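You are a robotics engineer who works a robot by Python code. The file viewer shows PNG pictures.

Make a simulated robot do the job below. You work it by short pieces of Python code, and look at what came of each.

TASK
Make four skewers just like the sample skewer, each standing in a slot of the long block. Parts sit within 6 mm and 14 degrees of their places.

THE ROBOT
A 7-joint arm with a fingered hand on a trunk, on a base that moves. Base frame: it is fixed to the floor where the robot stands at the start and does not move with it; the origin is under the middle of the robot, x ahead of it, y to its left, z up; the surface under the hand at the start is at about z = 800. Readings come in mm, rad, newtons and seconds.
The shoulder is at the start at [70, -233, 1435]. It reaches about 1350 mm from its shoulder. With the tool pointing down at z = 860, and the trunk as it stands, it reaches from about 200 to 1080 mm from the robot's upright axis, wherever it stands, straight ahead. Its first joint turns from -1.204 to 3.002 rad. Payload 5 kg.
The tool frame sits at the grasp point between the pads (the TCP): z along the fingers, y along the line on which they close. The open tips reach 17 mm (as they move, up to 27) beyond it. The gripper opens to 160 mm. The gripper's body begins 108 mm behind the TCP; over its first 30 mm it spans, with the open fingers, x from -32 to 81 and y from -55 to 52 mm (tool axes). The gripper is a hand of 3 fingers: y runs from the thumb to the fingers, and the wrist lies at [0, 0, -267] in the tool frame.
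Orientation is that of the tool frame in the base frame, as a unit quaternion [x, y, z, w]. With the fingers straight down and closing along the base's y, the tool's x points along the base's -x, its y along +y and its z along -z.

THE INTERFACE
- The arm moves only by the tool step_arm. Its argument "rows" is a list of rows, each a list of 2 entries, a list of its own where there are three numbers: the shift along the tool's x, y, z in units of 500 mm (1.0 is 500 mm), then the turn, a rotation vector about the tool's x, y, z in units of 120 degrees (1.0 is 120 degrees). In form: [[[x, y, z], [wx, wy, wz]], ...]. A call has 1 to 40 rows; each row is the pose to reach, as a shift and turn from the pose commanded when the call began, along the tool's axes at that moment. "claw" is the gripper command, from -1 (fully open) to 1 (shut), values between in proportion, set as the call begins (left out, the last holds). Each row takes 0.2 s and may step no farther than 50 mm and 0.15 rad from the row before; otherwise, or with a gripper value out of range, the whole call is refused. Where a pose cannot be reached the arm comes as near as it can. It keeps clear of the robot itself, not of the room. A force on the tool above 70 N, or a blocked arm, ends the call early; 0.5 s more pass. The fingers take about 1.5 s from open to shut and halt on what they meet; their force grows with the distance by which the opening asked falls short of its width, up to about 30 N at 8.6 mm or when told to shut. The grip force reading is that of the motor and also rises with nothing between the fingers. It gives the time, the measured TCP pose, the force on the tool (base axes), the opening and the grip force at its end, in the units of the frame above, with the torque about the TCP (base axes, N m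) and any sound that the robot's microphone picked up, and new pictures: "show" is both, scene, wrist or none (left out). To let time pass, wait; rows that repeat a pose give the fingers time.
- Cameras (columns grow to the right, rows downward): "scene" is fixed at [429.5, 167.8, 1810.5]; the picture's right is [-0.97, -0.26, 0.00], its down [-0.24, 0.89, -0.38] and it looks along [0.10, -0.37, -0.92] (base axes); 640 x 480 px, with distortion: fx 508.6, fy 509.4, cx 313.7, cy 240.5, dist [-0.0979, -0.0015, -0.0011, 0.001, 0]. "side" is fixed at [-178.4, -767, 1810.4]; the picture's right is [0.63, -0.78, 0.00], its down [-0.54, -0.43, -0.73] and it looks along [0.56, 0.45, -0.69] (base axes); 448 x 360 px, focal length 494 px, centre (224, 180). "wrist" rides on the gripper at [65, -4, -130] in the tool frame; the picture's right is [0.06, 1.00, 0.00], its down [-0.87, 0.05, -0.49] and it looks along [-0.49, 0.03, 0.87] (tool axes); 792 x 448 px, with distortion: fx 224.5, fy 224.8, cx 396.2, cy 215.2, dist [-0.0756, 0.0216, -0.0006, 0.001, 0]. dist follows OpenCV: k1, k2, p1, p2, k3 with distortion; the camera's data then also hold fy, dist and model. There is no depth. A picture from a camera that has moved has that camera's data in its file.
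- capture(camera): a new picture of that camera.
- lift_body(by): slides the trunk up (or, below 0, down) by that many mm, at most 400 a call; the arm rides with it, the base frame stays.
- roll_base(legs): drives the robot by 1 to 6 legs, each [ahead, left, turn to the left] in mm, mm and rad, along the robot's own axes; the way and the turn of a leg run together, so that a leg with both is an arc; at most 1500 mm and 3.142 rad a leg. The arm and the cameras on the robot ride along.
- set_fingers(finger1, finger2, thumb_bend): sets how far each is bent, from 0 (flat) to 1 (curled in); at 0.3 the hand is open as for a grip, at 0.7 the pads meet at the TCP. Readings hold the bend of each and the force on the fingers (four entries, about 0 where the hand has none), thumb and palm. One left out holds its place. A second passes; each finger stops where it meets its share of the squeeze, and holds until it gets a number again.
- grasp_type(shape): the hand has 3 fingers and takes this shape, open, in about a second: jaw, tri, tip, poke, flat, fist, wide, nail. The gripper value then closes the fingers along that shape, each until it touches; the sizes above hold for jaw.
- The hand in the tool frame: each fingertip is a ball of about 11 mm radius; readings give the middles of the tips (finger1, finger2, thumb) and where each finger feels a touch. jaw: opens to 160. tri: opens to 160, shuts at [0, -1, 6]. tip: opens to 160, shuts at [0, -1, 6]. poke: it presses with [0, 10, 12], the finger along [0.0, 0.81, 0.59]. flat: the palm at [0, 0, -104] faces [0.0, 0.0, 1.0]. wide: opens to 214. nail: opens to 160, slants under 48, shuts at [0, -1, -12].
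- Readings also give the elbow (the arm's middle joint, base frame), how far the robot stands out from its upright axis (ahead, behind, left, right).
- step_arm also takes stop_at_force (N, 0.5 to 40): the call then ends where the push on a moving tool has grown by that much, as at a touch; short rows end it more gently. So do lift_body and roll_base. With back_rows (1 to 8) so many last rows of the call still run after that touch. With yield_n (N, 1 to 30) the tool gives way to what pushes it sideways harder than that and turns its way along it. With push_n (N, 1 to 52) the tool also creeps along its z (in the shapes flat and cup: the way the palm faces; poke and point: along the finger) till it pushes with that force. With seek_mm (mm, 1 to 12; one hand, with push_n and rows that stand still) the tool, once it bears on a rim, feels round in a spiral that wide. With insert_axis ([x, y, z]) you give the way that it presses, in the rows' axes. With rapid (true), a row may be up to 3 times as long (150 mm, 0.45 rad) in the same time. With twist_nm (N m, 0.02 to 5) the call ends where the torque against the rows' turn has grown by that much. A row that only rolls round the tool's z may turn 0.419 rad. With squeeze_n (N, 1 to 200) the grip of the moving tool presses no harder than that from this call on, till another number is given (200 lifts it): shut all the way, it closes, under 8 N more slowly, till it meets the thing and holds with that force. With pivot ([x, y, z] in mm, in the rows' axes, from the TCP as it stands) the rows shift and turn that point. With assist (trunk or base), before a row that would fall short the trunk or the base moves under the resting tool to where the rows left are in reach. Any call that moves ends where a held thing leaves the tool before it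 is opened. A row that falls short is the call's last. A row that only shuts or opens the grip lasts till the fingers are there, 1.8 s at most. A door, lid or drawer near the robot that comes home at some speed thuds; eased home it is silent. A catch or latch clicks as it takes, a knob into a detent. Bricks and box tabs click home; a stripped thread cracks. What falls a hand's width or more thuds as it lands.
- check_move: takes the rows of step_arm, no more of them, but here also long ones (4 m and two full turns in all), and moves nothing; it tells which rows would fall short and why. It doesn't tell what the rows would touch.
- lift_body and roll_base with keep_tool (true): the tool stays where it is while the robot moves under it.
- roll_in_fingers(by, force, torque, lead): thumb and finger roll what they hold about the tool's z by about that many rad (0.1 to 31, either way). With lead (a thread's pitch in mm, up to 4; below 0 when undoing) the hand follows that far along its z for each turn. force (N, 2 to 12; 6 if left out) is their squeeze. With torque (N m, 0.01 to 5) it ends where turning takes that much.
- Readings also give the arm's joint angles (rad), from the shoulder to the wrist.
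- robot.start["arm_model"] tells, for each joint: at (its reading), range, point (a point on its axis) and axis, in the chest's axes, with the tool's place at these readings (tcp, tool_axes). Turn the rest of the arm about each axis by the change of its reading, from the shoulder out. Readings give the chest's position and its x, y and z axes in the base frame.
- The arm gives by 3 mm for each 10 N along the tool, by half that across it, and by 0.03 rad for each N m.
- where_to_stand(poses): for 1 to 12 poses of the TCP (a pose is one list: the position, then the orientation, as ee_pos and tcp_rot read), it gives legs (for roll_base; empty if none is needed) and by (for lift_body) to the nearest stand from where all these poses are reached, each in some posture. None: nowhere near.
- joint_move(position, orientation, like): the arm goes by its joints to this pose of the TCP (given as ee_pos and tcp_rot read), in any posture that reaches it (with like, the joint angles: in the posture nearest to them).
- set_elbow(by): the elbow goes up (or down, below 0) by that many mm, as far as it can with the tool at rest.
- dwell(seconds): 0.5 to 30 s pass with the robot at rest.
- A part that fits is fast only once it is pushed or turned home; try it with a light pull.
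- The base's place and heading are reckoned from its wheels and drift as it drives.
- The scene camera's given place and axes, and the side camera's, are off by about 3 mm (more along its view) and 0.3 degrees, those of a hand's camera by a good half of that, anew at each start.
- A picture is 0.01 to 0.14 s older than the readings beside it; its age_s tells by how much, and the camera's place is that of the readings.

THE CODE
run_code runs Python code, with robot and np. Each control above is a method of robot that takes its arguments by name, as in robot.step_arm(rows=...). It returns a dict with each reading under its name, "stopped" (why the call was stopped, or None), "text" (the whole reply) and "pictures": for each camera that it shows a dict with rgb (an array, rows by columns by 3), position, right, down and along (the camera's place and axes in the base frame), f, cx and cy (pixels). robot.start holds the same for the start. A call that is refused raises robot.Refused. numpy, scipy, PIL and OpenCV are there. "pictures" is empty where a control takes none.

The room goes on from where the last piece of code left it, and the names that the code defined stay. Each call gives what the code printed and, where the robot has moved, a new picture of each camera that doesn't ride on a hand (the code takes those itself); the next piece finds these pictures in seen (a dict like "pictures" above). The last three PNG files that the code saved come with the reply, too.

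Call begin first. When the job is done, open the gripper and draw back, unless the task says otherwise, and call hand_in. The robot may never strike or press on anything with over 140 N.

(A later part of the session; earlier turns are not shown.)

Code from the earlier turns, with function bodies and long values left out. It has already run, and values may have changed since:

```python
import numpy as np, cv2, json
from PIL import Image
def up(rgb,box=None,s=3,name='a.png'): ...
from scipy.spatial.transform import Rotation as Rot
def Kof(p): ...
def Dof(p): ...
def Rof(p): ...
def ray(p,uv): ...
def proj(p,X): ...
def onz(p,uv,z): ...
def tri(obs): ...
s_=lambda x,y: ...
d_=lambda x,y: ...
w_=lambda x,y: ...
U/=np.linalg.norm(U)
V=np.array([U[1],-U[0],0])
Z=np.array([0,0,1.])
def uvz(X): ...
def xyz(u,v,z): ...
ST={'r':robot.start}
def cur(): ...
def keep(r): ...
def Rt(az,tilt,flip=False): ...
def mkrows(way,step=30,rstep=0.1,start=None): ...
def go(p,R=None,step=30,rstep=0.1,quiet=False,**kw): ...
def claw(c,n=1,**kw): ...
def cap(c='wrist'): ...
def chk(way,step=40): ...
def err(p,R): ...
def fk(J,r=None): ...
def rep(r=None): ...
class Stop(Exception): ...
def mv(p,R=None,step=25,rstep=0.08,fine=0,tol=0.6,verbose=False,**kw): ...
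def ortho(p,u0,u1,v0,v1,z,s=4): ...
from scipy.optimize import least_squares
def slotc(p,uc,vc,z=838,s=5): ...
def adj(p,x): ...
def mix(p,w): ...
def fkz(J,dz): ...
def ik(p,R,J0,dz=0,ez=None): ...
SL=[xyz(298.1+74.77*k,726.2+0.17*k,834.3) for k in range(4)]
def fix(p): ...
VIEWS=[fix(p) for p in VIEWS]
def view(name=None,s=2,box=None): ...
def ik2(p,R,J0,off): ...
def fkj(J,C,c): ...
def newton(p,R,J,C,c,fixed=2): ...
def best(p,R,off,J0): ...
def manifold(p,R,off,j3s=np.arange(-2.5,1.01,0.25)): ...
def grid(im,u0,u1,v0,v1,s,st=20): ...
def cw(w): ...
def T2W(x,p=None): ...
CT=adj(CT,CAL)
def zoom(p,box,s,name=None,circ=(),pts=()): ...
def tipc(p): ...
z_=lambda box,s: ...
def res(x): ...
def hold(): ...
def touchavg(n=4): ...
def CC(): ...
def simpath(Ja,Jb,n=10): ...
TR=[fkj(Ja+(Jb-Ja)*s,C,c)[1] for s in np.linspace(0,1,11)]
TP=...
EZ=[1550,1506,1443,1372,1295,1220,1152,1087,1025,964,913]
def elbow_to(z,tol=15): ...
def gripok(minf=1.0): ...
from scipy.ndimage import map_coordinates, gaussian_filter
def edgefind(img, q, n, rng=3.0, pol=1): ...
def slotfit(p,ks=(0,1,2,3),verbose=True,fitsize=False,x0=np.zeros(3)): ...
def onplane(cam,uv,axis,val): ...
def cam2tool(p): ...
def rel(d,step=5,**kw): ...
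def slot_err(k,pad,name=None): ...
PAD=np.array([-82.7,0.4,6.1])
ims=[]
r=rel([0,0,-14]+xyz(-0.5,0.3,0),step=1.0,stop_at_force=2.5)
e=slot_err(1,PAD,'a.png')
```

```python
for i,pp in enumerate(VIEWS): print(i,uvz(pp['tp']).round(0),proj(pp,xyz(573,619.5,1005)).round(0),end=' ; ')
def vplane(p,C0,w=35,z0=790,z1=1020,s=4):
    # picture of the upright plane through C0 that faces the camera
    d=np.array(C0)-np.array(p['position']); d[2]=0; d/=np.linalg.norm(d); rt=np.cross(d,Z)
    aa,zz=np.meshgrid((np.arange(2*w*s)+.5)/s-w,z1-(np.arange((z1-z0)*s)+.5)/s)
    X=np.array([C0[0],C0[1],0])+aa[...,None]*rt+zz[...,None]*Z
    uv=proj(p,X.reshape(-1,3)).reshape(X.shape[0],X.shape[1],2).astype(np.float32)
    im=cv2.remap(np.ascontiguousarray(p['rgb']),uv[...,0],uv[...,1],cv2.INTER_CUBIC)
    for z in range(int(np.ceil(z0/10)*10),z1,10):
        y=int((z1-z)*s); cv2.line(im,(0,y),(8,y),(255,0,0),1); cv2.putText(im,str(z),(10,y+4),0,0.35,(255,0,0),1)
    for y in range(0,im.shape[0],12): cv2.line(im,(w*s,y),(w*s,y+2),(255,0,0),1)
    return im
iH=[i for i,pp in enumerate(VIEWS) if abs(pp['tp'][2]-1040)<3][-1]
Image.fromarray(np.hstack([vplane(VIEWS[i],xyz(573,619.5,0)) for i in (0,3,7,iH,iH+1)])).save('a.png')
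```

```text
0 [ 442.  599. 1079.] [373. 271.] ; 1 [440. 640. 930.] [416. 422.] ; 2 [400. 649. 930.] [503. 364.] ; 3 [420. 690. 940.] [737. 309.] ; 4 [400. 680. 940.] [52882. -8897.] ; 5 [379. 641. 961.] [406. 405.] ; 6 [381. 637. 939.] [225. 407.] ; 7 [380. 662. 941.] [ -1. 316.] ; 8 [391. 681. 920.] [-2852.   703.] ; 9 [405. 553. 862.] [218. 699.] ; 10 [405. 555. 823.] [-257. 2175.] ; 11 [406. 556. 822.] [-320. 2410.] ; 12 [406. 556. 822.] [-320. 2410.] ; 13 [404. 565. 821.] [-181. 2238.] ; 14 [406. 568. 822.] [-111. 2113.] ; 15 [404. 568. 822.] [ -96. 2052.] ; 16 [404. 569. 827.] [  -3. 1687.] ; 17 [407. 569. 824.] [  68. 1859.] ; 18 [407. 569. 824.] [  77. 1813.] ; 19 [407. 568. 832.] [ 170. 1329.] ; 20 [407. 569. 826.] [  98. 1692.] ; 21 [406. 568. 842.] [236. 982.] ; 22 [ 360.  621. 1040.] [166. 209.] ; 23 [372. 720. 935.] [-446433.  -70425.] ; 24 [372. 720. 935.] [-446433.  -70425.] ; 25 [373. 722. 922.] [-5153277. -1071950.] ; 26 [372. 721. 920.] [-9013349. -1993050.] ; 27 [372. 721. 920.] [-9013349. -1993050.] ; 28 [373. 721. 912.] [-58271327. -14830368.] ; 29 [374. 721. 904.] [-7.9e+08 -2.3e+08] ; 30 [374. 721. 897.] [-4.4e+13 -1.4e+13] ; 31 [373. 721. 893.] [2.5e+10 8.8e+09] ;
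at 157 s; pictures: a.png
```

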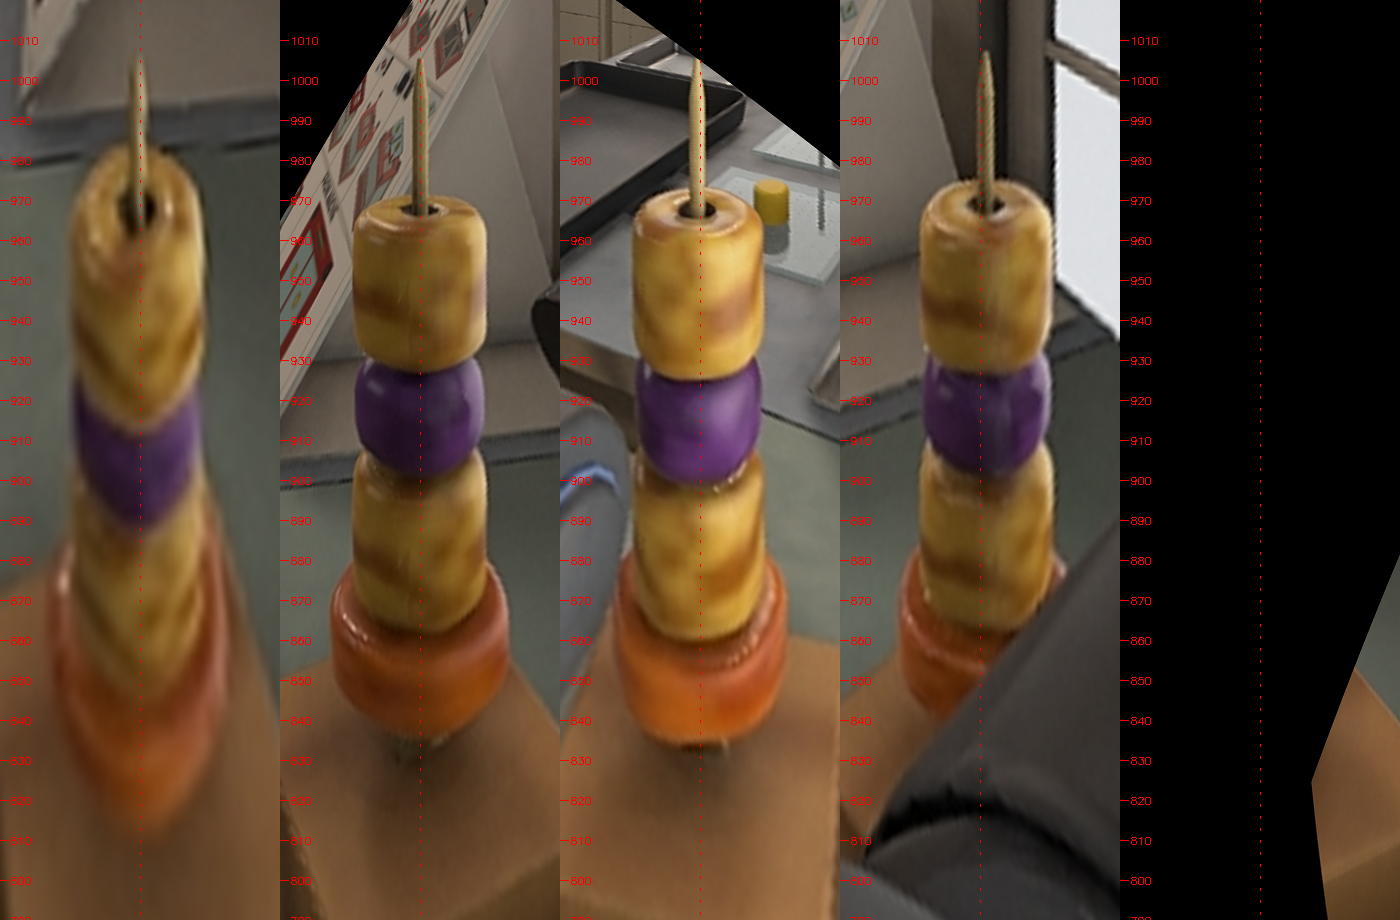

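```python
def shaft(p,A,Bp,n=24,rng=8,dia=4.0):
    # centre pixels of a thin rod near the 3D segment A-Bp
    img=p['rgb'].astype(float); out=[]
    for s in np.linspace(0,1,n):
        X=A+(Bp-A)*s; q=proj(p,X); t=proj(p,X+(Bp-A)/np.linalg.norm(Bp-A))-q; t/=np.linalg.norm(t); nn=np.array([t[1],-t[0]])
        o,d=ray(p,q); side=np.cross(d,Bp-A); side/=np.linalg.norm(side); hw=abs((proj(p,X+side*dia/2)-q)@nn)
        ts=np.arange(-rng-hw-2,rng+hw+2,0.1); P=q+ts[:,None]*nn
        if P.min()<2 or P[:,0].max()>img.shape[1]-3 or P[:,1].max()>img.shape[0]-3: continue
        I=np.array([np.mean([map_coordinates(img[...,c],[P[:,1]+k*t[1],P[:,0]+k*t[0]],order=1) for k in(-1,0,1)],0) for c in range(3)]).T
        g=np.zeros(len(ts)); g[6:-6]=np.linalg.norm(I[12:]-I[:-12],axis=1); h=int(round(hw*10))
        sc=np.sqrt(g[2*h:]*g[:-2*h]); cI=I[h:-h]; sc=sc*((cI[:,0]-cI[:,2])>0.2*cI[:,0])
        i=np.argmax(sc)
        if sc[i]<18: continue
        a=max(0,i-8); l=a+np.argmax(g[a:i+9]); a=i+2*h-8; r_=a+np.argmax(g[a:i+2*h+9])
        out.append(q+nn*(ts[l]+ts[r_])/2)
    return np.array(out)
def rodfit(views,base,x0=None,segs=((905,995),),verbose=True,prior=(0.6,0.03)):
    # rod through base+(du,dv) at z=base z, leaning (su,sv); views: (picture, shift)
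    x=np.zeros(4) if x0 is None else np.array(x0)
    L=lambda x,z:base+xyz(x[0]+x[2]*(z-base[2]),x[1]+x[3]*(z-base[2]),z-base[2])
    for rg in (9,3):
        D=[]
        for p,sh in views:
            for z0,z1 in segs:
                for uv in shaft(p,L(x,z0)+sh,L(x,z1)+sh,rng=rg):
                    o,d=ray(p,uv); D.append((o-sh,d))
        O=np.array([a for a,b in D]);Dd=np.array([b for a,b in D])
        def f(x):
            a=L(x,base[2]); w=L(x,base[2]+1)-a; n=np.cross(Dd,w); n/=np.linalg.norm(n,axis=1)[:,None]
            return np.r_[((a-O)*n).sum(1)/0.3,x[:2]/prior[0],x[2:]/prior[1]]
        s=least_squares(f,x,loss='cauchy'); x=s.x
    if verbose: print('rod',x[:2].round(2).tolist(),'lean deg',np.degrees(x[2:]).round(2).tolist(),'n',len(D),'med',round(np.median(np.abs(s.fun[:len(D)]))*0.3,2))
    return x,(lambda z:L(x,z))
claw(cw(16),3); rep()
pa=view(); sa=slotfit(pa)
q,Q=cur(); ax=q+Q@[0,0,6]
for g in (15,30):
    Rg=Rt(g,90,True); mv(ax-Rg@[0,0,6],Rg,step=3,rstep=0.05); rep()
pb=view(); sb=slotfit(pb)
x,Lf=rodfit([(pa,sa),(pb,sb)],SL[1]-10*Z,segs=((920,990),))
t,R=cam2tool(pb)
for z in (878,893,908,1000): print(z,R.T@(Lf(z)+sb-t))
Image.fromarray(np.hstack([zoom(pp,(300,0,500,320),3,pts=[proj(pp,Lf(z)+s_h) for z in range(840,1010,20)]) for pp,s_h in((pa,sa),(pb,sb))])).save('a.png')
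```

```text
t 158.7 uvz [373.4 720.8 891.4] F [-0.2  0.6  0.2] w 16.4 grip 0.1 elb [ -9. 180. 900.] stop None J [0.108, 0.255, -0.963, 1.74, 1.143, -0.22, 1.642]
slot shift [-0.94, 0.5, 0.76] size [-0.02, 0.06] sd [0.13, 0.07, 0.1] n [ 0 25  7 30] rms 0.15
t 160.3 uvz [372.5 721.3 892. ] F [-0.3  0.2 -0.4] w 16.4 grip 0.2 elb [-108.  201.  932.] stop None J [0.122, 0.44, -0.99, 1.822, 0.894, -0.234, 1.829]
t 162.1 uvz [369.4 722.1 890.5] F [-0.   0.3  0.6] w 16.4 grip 0.1 elb [-187.  234.  980.] stop None J [0.178, 0.614, -1.021, 1.847, 0.646, -0.161, 2.035]
slot shift [-0.16, 1.25, 0.06] size [0.02, 0.06] sd [0.15, 0.07, 0.13] n [ 8 24  0 14] rms 0.06
rod [-0.3, 0.11] lean deg [-0.02, 1.41] n 48 med 0.07
878 [-12.6   1.3   7.5]
893 [2.4 1.5 7.8]
908 [17.4  1.7  8.1]
1000 [109.4   2.9  10. ]
at 162 s; pictures: scene, side, a.png
```

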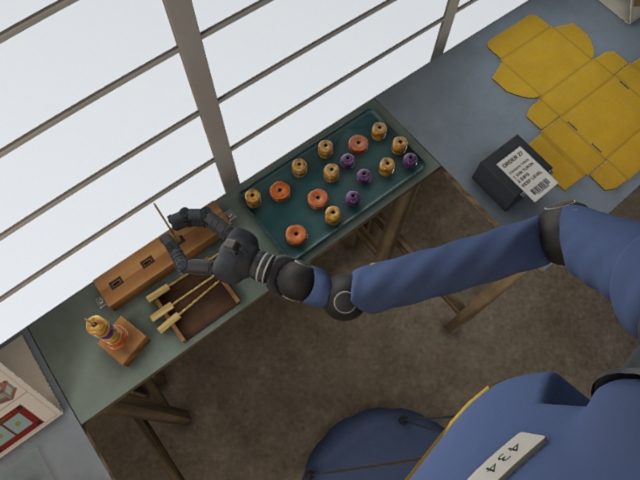

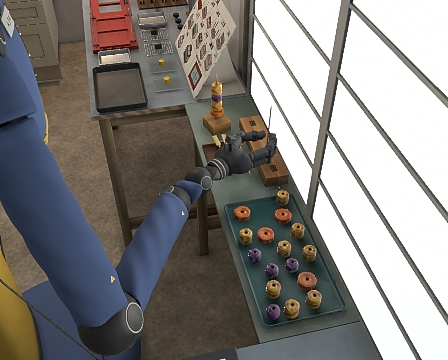

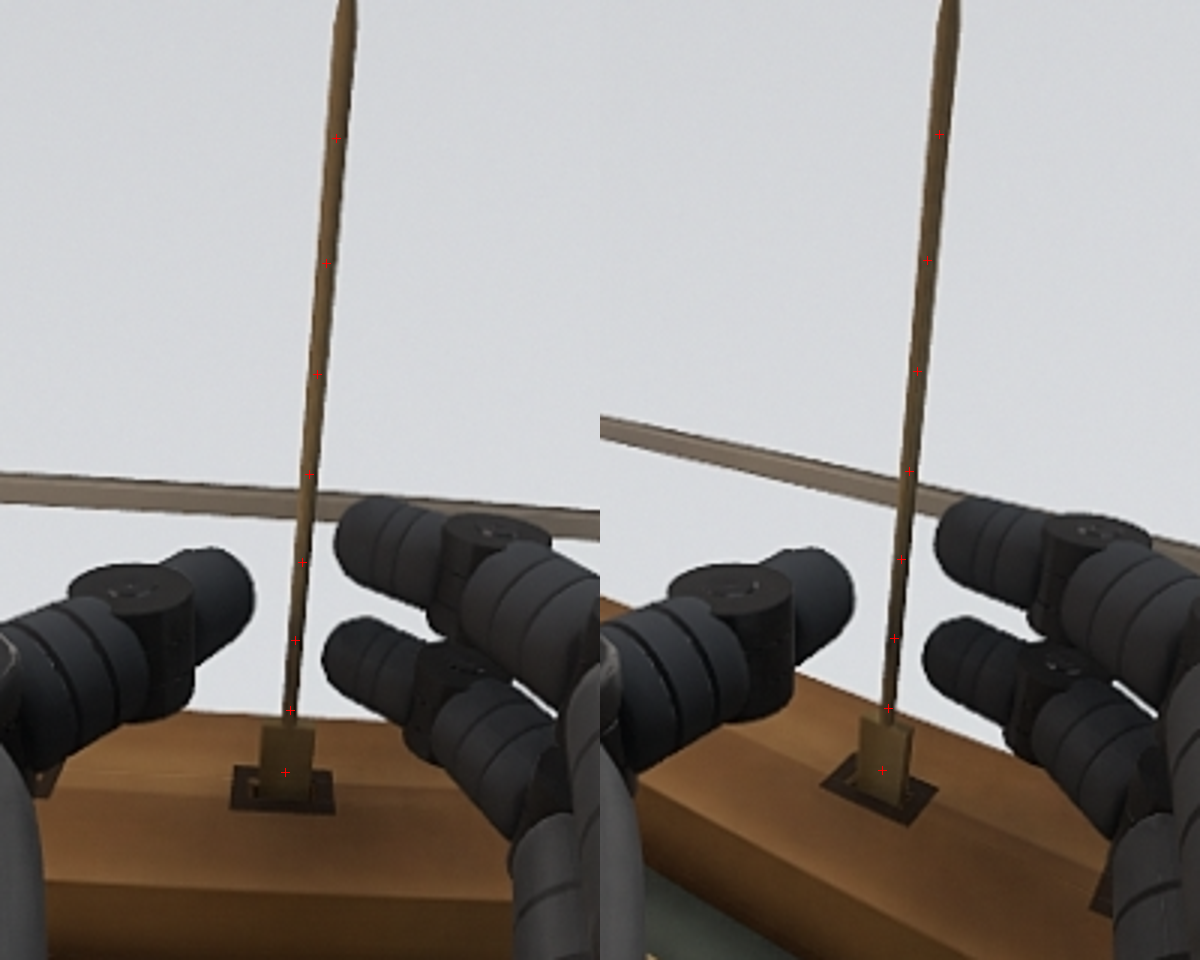

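```python
q,Q=cur()
a=Lf(950)-Lf(900); a/=np.linalg.norm(a)
dR=Rot.from_rotvec(np.cross(R[:,0],a)).as_matrix()
Rn=dR@R; tn=Lf(893)+sb-Rn@[0,0,6.1]
mv(q+tn-t,dR@Q,step=2); 
pb=view(); sb=slotfit(pb); t,R=cam2tool(pb)
for z in (878,908): print(z,R.T@(Lf(z)+sb-t))
claw(cw(8),2); claw(1.0,3,squeeze_n=5); rep(); touchavg()
view('a.png',3,(300,0,500,320))
```

```text
slot shift [0.52, 0.95, 0.96] size [0.03, 0.03] sd [0.15, 0.08, 0.15] n [ 8 24  0 10] rms 0.07
878 [-15.   -0.4   5.3]
908 [15.1 -0.3  5.3]
t 165.6 uvz [370.2 724.5 894.6] F [0.1 0.3 1.1] w 0.6 grip 5.0 elb [-193.  237.  984.] stop None J [0.192, 0.623, -1.03, 1.859, 0.641, -0.195, 2.049]
  ff [2.1, 2.2, 0.0, 0.1, 4.5, 0.0] tips [[14.7, 11.7, 7.1], [-14.6, 11.8, 6.0], [0.3, -11.6, 4.0]] touch [[14.8, 2.3, 4.3], [-15.0, 1.8, 3.9], [-0.1, -2.2, 3.4]]
at 168 s; pictures: scene, side, a.png
```

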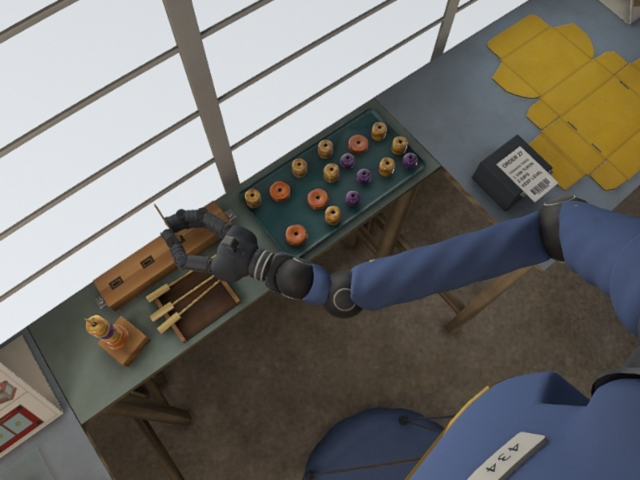

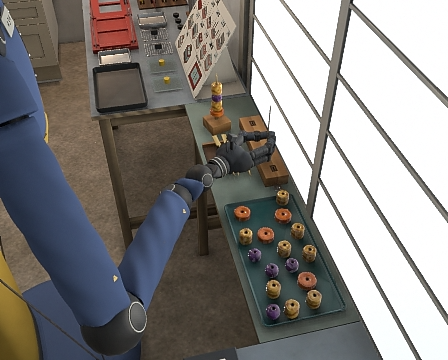

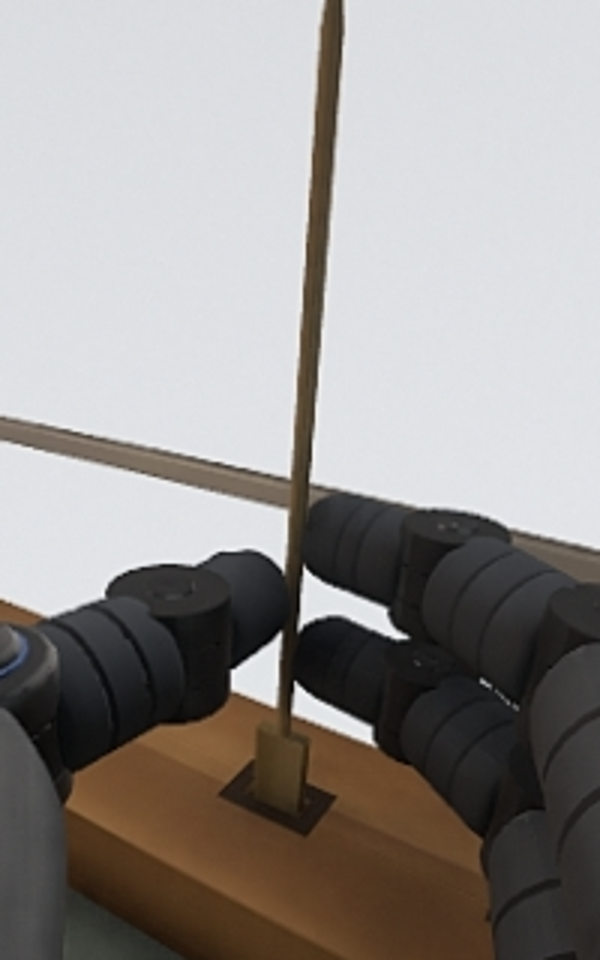

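```python
claw(cw(8),2); q,Q=cur(); rel(-2.2*Q[:,2],step=1)
claw(1.0,3,squeeze_n=5); rep(); touchavg()
pb=view(); sb=slotfit(pb); t,R=cam2tool(pb)
print('slot bottom in tool',R.T@(SL[1]+sb-25.5*Z-t),'mouth',R.T@(SL[1]+sb-t), 'axis',uvz(R[:,0])*57.3)
```

```text
t 170.9 uvz [368.1 721.9 893.9] F [0.  0.  0.5] w 0.0 grip 5.4 elb [-195.  239.  987.] stop None J [0.188, 0.625, -1.03, 1.862, 0.641, -0.195, 2.049]
  ff [2.8, 2.7, 0.0, 0.0, 5.3, 0.1] tips [[15.0, 10.4, 6.7], [-15.3, 10.1, 6.9], [0.1, -12.7, 4.4]] touch [[14.9, 0.9, 8.3], [-15.0, 1.1, 8.0], [0.0, -2.3, 6.7]]
slot shift [-0.29, 0.7, 0.54] size [0.03, 0.05] sd [0.2, 0.08, 0.18] n [ 3 24  0 15] rms 0.11
slot bottom in tool [-84.4  -0.3   8.2] mouth [-58.9  -0.5   7.6] axis [ 0.2  1.3 57.3]
at 173 s; pictures: scene, side
```

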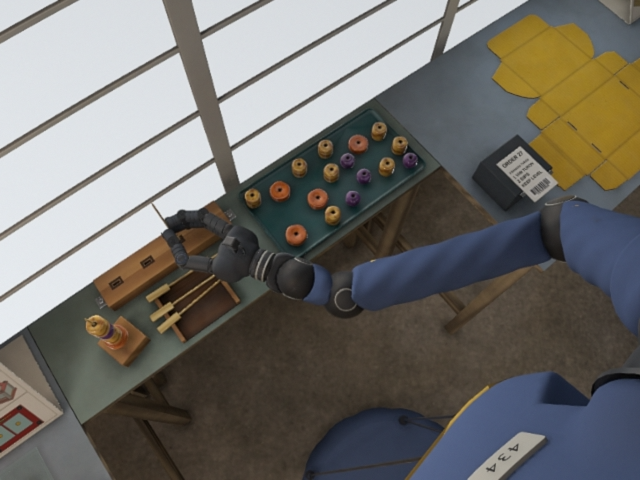

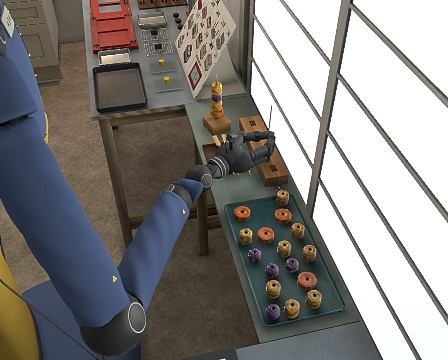

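```python
claw(cw(8),2); q,Q=cur(); rel(1.3*Q[:,2],step=1)
claw(1.0,3,squeeze_n=5); rep(); touchavg()
pb=view(); sb=slotfit(pb); t,R=cam2tool(pb)
PAD=R.T@(SL[1]+sb-25.5*Z-t)
print('slot bottom in tool',PAD,'mouth',R.T@(SL[1]+sb-t), 'axis',uvz(R[:,0])*57.3)
```

```text
t 176.1 uvz [369.1 723.5 892.3] F [ 0.5 -0.1  0.4] w 2.8 grip 5.2 elb [-192.  240.  982.] stop None J [0.19, 0.623, -1.03, 1.859, 0.641, -0.195, 2.049]
  ff [1.8, 1.9, 0.1, 0.1, 3.6, 0.1] tips [[15.2, 12.3, 6.5], [-14.6, 10.8, 6.2], [-0.4, -11.1, 3.5]] touch [[14.9, 3.1, 6.0], [-15.0, 1.8, 7.3], [0.0, -1.3, 6.3]]
slot shift [-0.19, 1.4, -0.19] size [0.04, 0.04] sd [0.16, 0.07, 0.14] n [ 5 24  0 14] rms 0.05
slot bottom in tool [-84.   -0.3   6.9] mouth [-58.5  -0.5   6.4] axis [ 0.2  1.2 57.3]
at 178 s; pictures: scene, side
```

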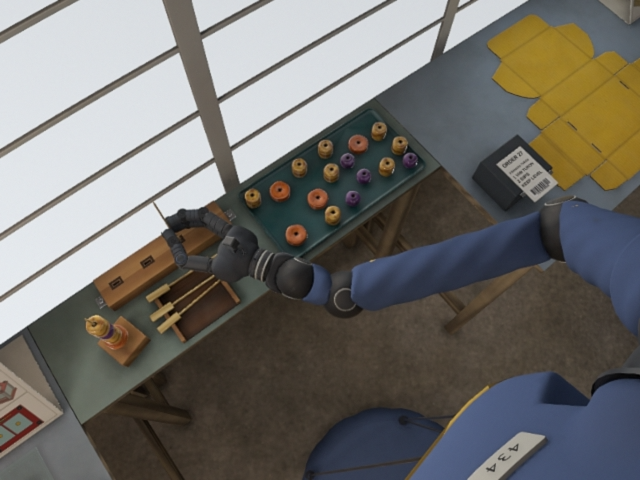

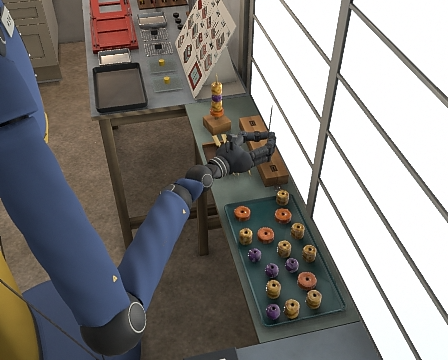

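```python
q,Q=cur(); r=rel(Q[:,0]*14+xyz(0,-0.3,0),step=2,stop_at_force=3); hold()
r=rel([0,0,26],step=3,stop_at_force=3); hold(); gripok()
R30=Rt(30,90,True)
PAD=np.array([-84,-0.2,6.6])
mv(SL[3]+xyz(-25,0,15)-R30@PAD,R30,step=12,stop_at_force=4); rep(); hold()
p=view('a.png'); t,R=cam2tool(p); print('sample in tool',R.T@(xyz(573,619.5,t[2])-t))
```

```text
t 180.1 ff [1.7, 2.0, 0.0, 0.0, 3.5, 0.0] tips [[15.2, 12.3, 6.5], [-14.7, 11.8, 6.6], [-0.4, -11.1, 3.5]] touch [[14.8, 2.8, 6.8], [-15.2, 2.4, 7.0], [-0.3, -1.2, 6.2]]
  t 182.3 ff [1.9, 1.7, 0.0, 0.0, 3.5, 0.1] tips [[15.4, 11.0, 5.6], [-15.2, 10.4, 5.8], [0.0, -11.3, 4.3]] touch [[15.0, 2.2, 7.6], [-14.6, 1.9, 6.9], [-0.2, -1.8, 6.9]]
t 187.9 uvz [494.8 720.5 935.6] F [ 0.4  0.1 -0.5] w 2.4 grip 4.8 elb [-85. 260. 943.] stop None J [0.25, 0.424, -1.058, 1.834, 0.67, -0.279, 1.888]
  t 187.9 ff [1.8, 1.6, 0.0, 0.0, 3.6, 0.0] tips [[15.4, 11.0, 5.6], [-15.2, 10.4, 5.8], [0.0, -11.3, 4.3]] touch [[14.7, 2.0, 6.7], [-14.4, 1.3, 7.0], [0.3, -2.1, 6.5]]
sample in tool [   0.1 -118.3  -47.9]
at 188 s; pictures: scene, side, a.png
```

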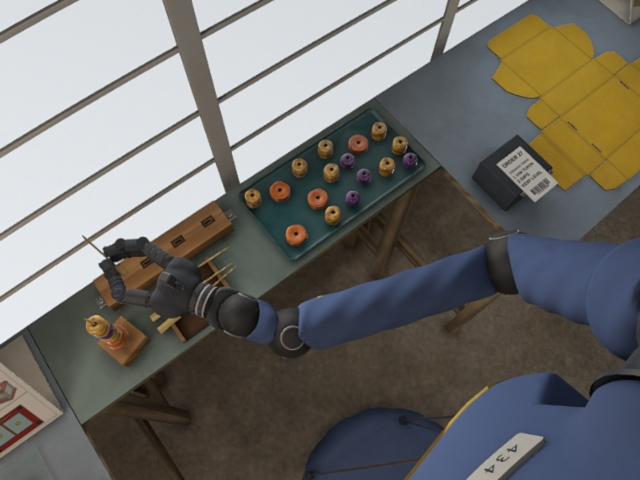

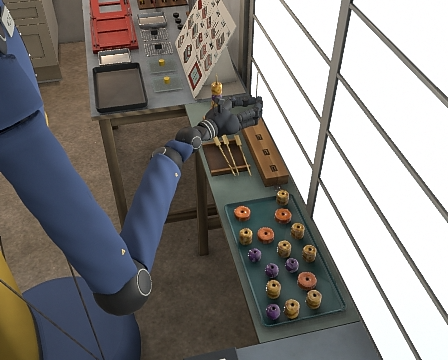

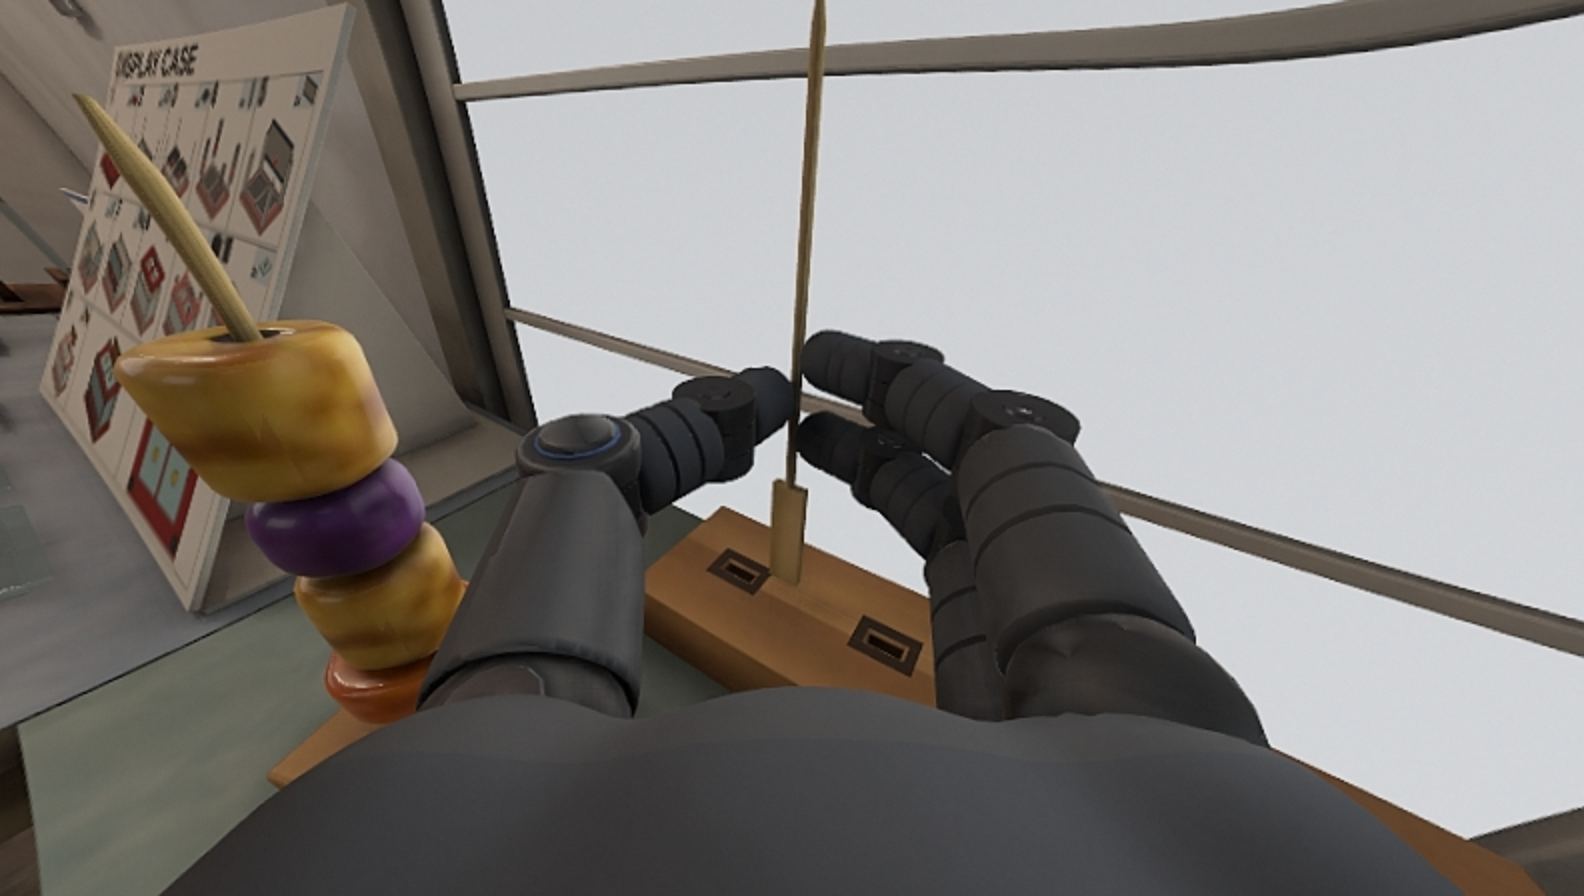

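```python
def slot_err(k,pad,name=None,yaw=0):
    p=view(); sh=slotfit(p,verbose=False); t,R=cam2tool(p); e=SL[k]+sh-(t+R@pad)
    print('slot - handle end',uvz(e).round(2).tolist(),'shift',uvz(sh),'axis',(uvz(R[:,0])*57.3).round(1)[:2])
    if name: zoom(p,(350,220,440,320),7,name,pts=[proj(p,SL[k]+sh)]+[proj(p,t+R@pad+xyz(y_,-2,0)) for y_ in(-7,7)])
    return e
def align_slot(k,pad,name='a.png'):
    e=slot_err(k,pad); rel(e+[0,0,8],stop_at_force=4)
    e=slot_err(k,pad); rel(e+[0,0,3],stop_at_force=4)
    for i in range(2):
        e=slot_err(k,pad,name)
        if np.linalg.norm(e[:2])<0.7: break
        rel(e+[0,0,3],stop_at_force=4)
    else: e=slot_err(k,pad,name)
    return e
e=align_slot(3,PAD); rep(); hold()
```

```text
slot - handle end [24.36, 2.29, -15.42] shift [0.1 1.6 1.7] axis [ 0. -0.]
slot - handle end [-0.43, -0.89, -6.67] shift [-0.6  1.5  0.8] axis [-0.1 -0.1]
slot - handle end [0.14, 0.12, -3.38] shift [0.  1.3 1.5] axis [-0.  0.]
t 190.4 uvz [518.4 722.6 922.8] F [1.  0.7 0.5] w 2.7 grip 5.2 elb [-62. 263. 934.] stop None J [0.258, 0.38, -1.07, 1.784, 0.675, -0.264, 1.881]
  t 190.4 ff [1.8, 1.9, 0.0, 0.0, 3.7, 0.0] tips [[14.5, 11.4, 4.5], [-15.2, 10.4, 5.8], [0.0, -11.3, 4.3]] touch [[15.4, 2.3, 6.4], [-15.4, 2.1, 7.0], [0.2, -1.6, 7.4]]
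at 190 s; pictures: scene, side, a.png
```

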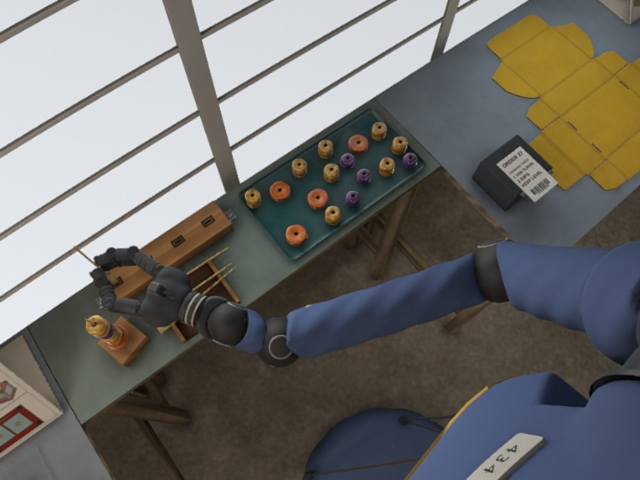

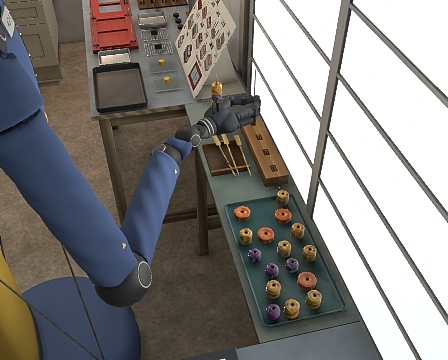

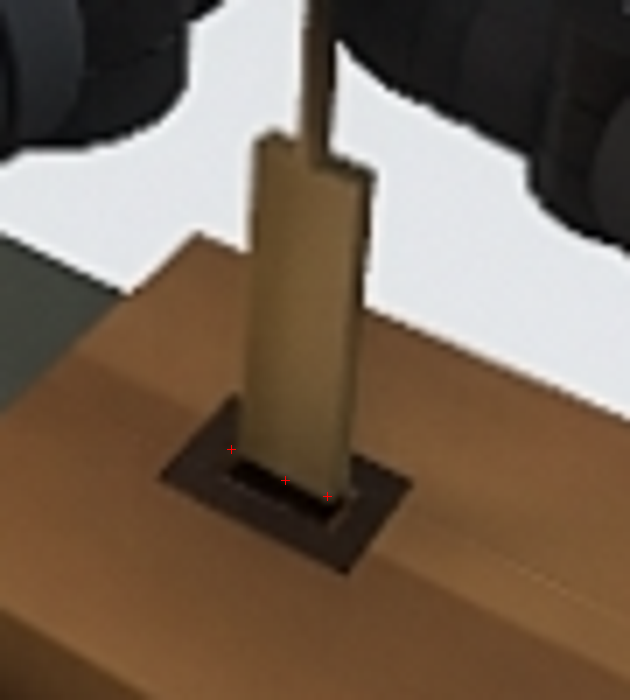

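```python
PAD=np.array([-84.3,0.8,6.4])
e=slot_err(3,PAD); rel(e+[0,0,2],stop_at_force=4); e=slot_err(3,PAD)
def insert(k,pad,e):
    ims=[]
    for dz in (8,9,9,8):
        d=np.clip(e,-0.7,0.7)*0.7; d[2]=-dz
        r=rel(d,step=1.2,stop_at_force=2.5); hold()
        e=slot_err(k,pad); ims.append(zoom(VIEWS[-1],(360,220,430,310),5))
        if r['stopped']: break
    Image.fromarray(np.hstack(ims)).save('a.png'); return e
e=insert(3,PAD,e)
```

```text
slot - handle end [1.11, -0.22, -3.06] shift [0.  1.3 1.5] axis [-0.  0.]
slot - handle end [-0.11, 0.03, -2.04] shift [0.1 1.2 0.7] axis [0. 0.]
  t 192.9 ff [1.8, 1.9, 0.0, 0.0, 3.7, 0.0] tips [[14.5, 11.4, 4.5], [-15.2, 10.4, 5.8], [0.0, -11.3, 4.3]] touch [[14.8, 1.9, 6.3], [-15.0, 1.2, 7.1], [0.3, -2.0, 6.7]]
slot - handle end [0.19, 0.87, 6.89] shift [0.  1.5 1.1] axis [ 0.  -0.1]
  t 194.9 ff [1.8, 1.9, 0.0, 0.0, 3.9, 0.0] tips [[14.5, 11.4, 4.5], [-15.2, 10.4, 5.8], [0.0, -11.3, 4.3]] touch [[15.1, 2.4, 6.7], [-14.9, 1.7, 6.8], [-0.8, -2.2, 7.5]]
slot - handle end [0.13, 0.15, 15.06] shift [0.7 1.2 0.6] axis [-0.  0.]
  t 196.8 ff [2.1, 1.7, 0.0, 0.1, 4.0, 0.0] tips [[14.5, 11.4, 4.5], [-14.7, 11.8, 5.2], [-0.2, -11.0, 4.3]] touch [[14.6, 2.3, 7.6], [-15.0, 3.4, 7.8], [0.2, -1.1, 7.0]]
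slot - handle end [0.43, -0.14, 24.11] shift [0.6 1.3 0.5] axis [-0.1 -0. ]
t 198.2 uvz [519.8 722.4 892. ] F [ 0.3 -0.4  0.9] w 2.5 grip 5.2 elb [-55. 256. 930.] stop stopped in row 4: the force on the tool changed by as much as was asked; the commanded pose now lies on the row's line, as far along as the tool got J [0.25, 0.368, -1.077, 1.724, 0.679, -0.213, 1.904]
  t 198.2 ff [2.1, 1.6, 0.0, 0.1, 3.8, 0.0] tips [[14.5, 11.4, 4.5], [-14.7, 11.8, 5.2], [-0.2, -11.0, 4.3]] touch [[15.3, 1.8, 6.6], [-15.2, 2.4, 7.2], [0.2, -1.4, 7.2]]
slot - handle end [-0.09, 0.02, 26.14] shift [ 0.4  1.7 -0.3] axis [-0.1 -0. ]
at 198 s; pictures: scene, side, a.png
```

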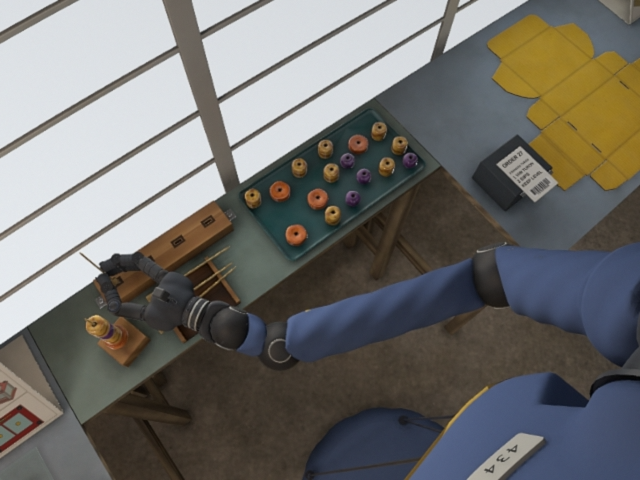

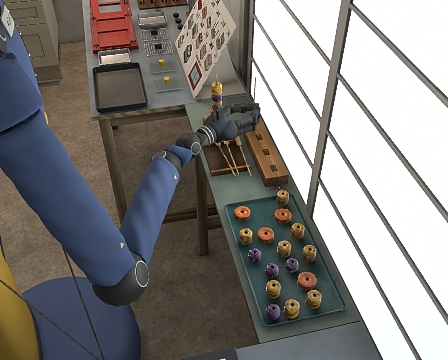

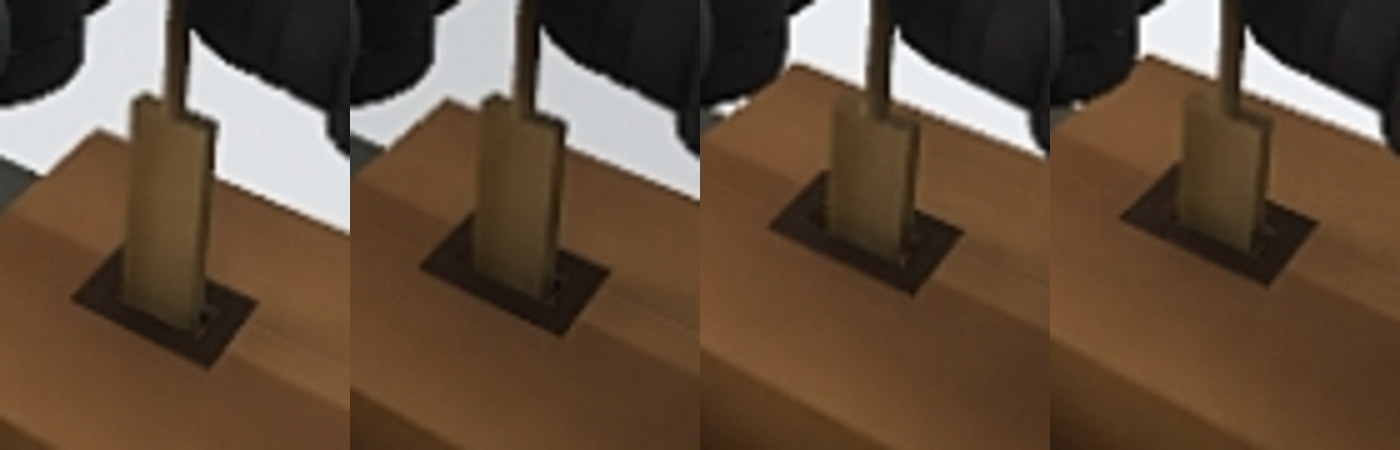

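```python
claw(cw(12),3); q,Q=cur(); rel(-40*Q[:,2]+[0,0,3],step=8)
p=view('b.png')
q,Q=cur(); rel(-40*U-20*V+[0,0,40],step=15)
mv(TP[10],TR[10],step=25); rep()
def to_down():
    for i in range(9,-1,-1):
        mv(TP[i],TR[i],step=30,rstep=0.12)
        if i in(8,7,6,5,4,3,1): elbow_to(EZ[i],30)
    rep()
def to_level():
    for i in range(0,11):
        mv(TP[i],TR[i],step=20,rstep=0.08)
        if i in(3,5,6,7,8,9): elbow_to(EZ[i],25)
        gripok()
    rep(); hold()
to_down()
mv(xyz(400,640,900),Rt(90,0),claw=cw(40))
p=view()
B=(285,520,545,700)
Image.fromarray(grid(ortho(p,*B,819,5),*B,5,10)).save('a.png')
```

```text
t 204.3 uvz [ 359.2  619.2 1039.9] F [-1.1 -0.2 -0.8] w 11.6 grip 0.1 elb [-88. 139. 918.] stop None J [0.012, 0.386, -0.997, 2.211, 1.101, -0.337, 1.391]
t 217.2 uvz [ 339.9  600.9 1042.3] F [-0.4  1.   0.3] w 11.6 grip 0.0 elb [ -59.  616. 1542.] stop None J [1.765, 0.497, -1.946, 2.082, -1.25, 0.009, 0.164]
at 219 s; pictures: scene, side, b.png, a.png
```

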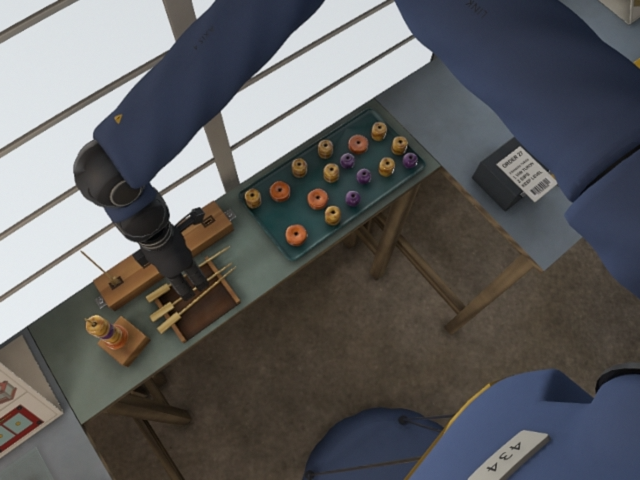

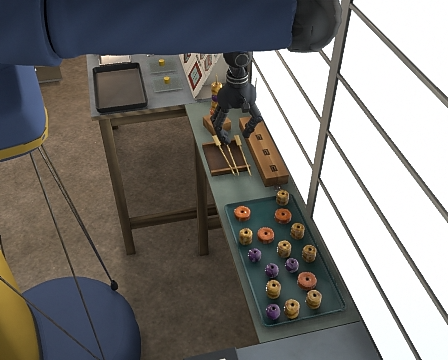

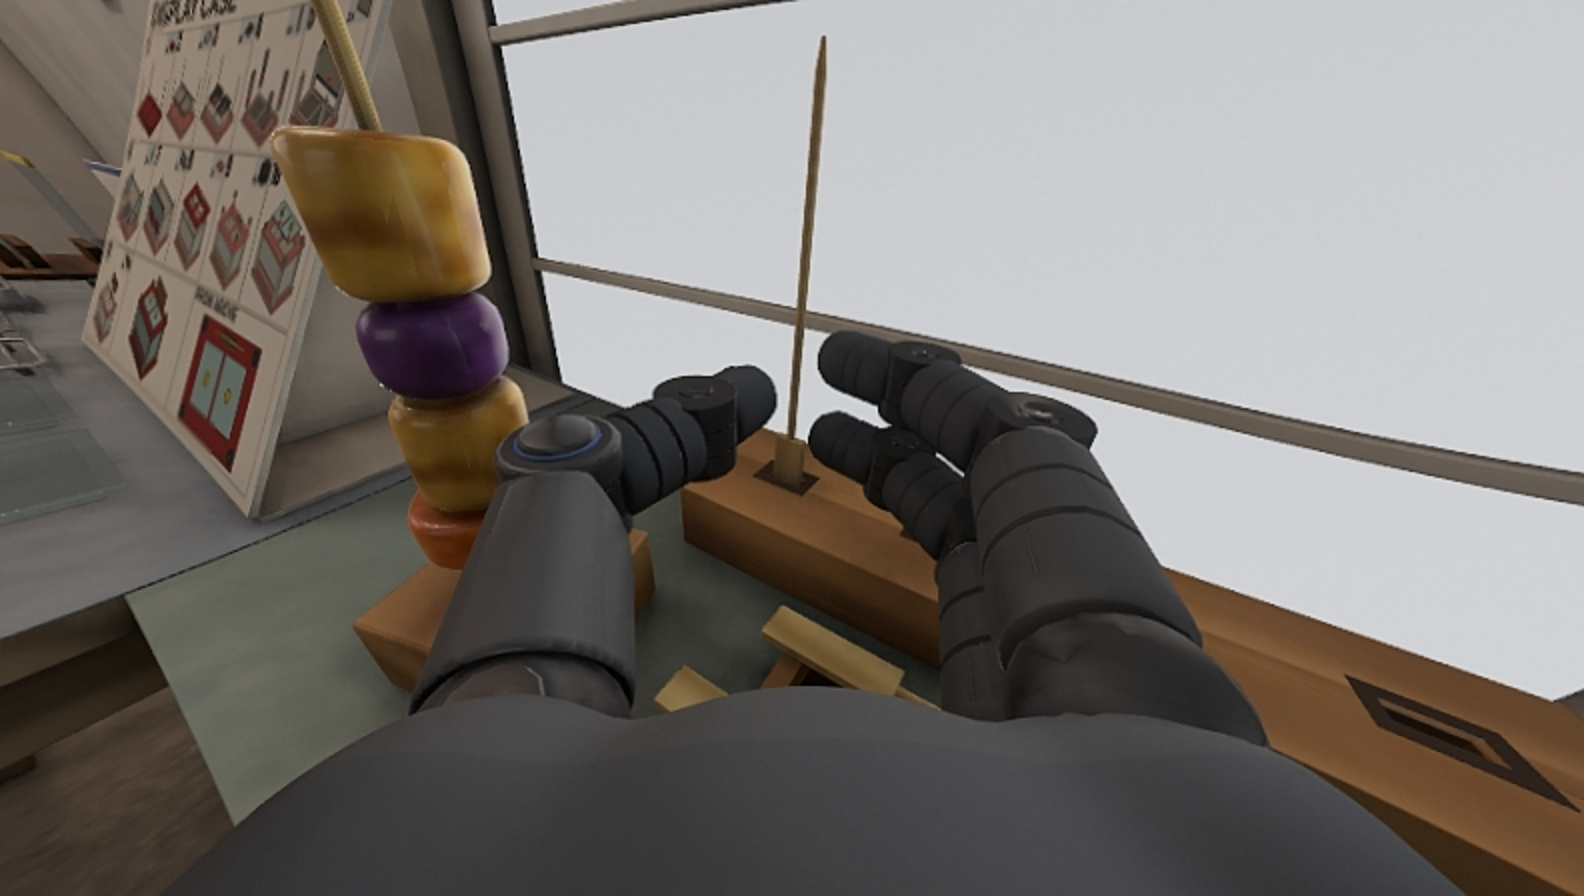

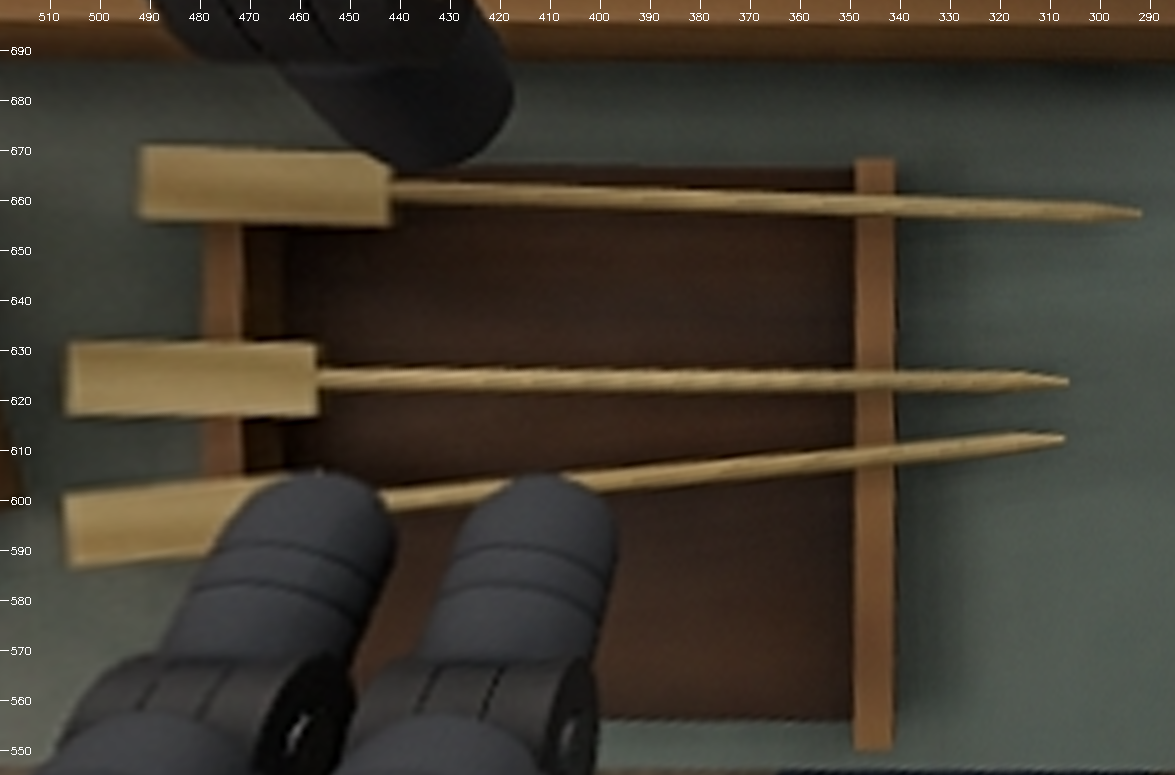

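```python
def drag(u,v,az,v2,az2=90):
    mv(xyz(u,v,850),Rt(az,0),claw=1.0,squeeze_n=5,fine=1); rep(); print(ST['r']['fingertips'])
    r=mv(xyz(u,v,831),None,step=1.5,stop_at_force=1.5); rep(); hold()
    if not r['stopped']: print('no touch'); return
    q,Q=cur()
    rows=mkrows([(q+(v2-v)*V,Rt(az2,0))],2.0,0.02)
    r=keep(robot.step_arm(rows=rows,push_n=2)); rep(); hold()
    rel([0,0,25],step=6)
drag(420,601.9,95.3,580)
mv(xyz(400,620,900),Rt(90,0),claw=cw(60))
p=view()
Image.fromarray(grid(ortho(p,*B,819,5),*B,5,10)).save('a.png')
```

```text
t 221.4 uvz [419.9 602.1 851.4] F [ 0.3 -0.1 -0.2] w 0.2 grip 4.5 elb [  46.  640. 1408.] stop None J [1.504, 0.311, -2.042, 1.806, -1.105, -0.175, -0.014]
[[15.7, 5.2, 6.5], [-14.5, 6.1, 4.5], [-0.9, -7.4, 4.0]]
t 224.2 uvz [420.6 602.6 836.9] F [0.2 0.6 1. ] w 0.2 grip 5.4 elb [  48.  638. 1405.] stop stopped in row 11: the force on the tool changed by as much as was asked; the commanded pose now lies on the row's line, as far along as the tool got J [1.503, 0.302, -2.059, 1.794, -1.086, -0.175, -0.019]
t 224.2 uvz [420.6 602.6 836.9] F [0.2 0.6 1. ] w 0.2 grip 5.4 elb [  48.  638. 1405.] stop stopped in row 11: the force on the tool changed by as much as was asked; the commanded pose now lies on the row's line, as far along as the tool got J [1.503, 0.302, -2.059, 1.794, -1.086, -0.175, -0.019]
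  t 224.2 ff [0.0, 0.0, 0.0, 0.0, 0.1, 0.0] tips [[15.7, 5.2, 6.5], [-14.5, 6.1, 4.5], [-0.9, -7.4, 4.0]] touch None
t 226.7 uvz [420.3 581.7 835.8] F [0.7 1.8 3.4] w 0.2 grip 4.8 elb [  45.  637. 1394.] stop None J [1.485, 0.307, -2.047, 1.834, -1.1, -0.211, 0.098]
  t 226.7 ff [0.0, 0.0, 0.0, 0.1, 4.9, 0.0] tips [[15.7, 5.2, 6.5], [-14.5, 6.1, 4.5], [-0.9, -7.4, 4.0]] touch [None, None, [1.9, -2.0, 8.2]]
at 230 s; pictures: scene, side, a.png
```

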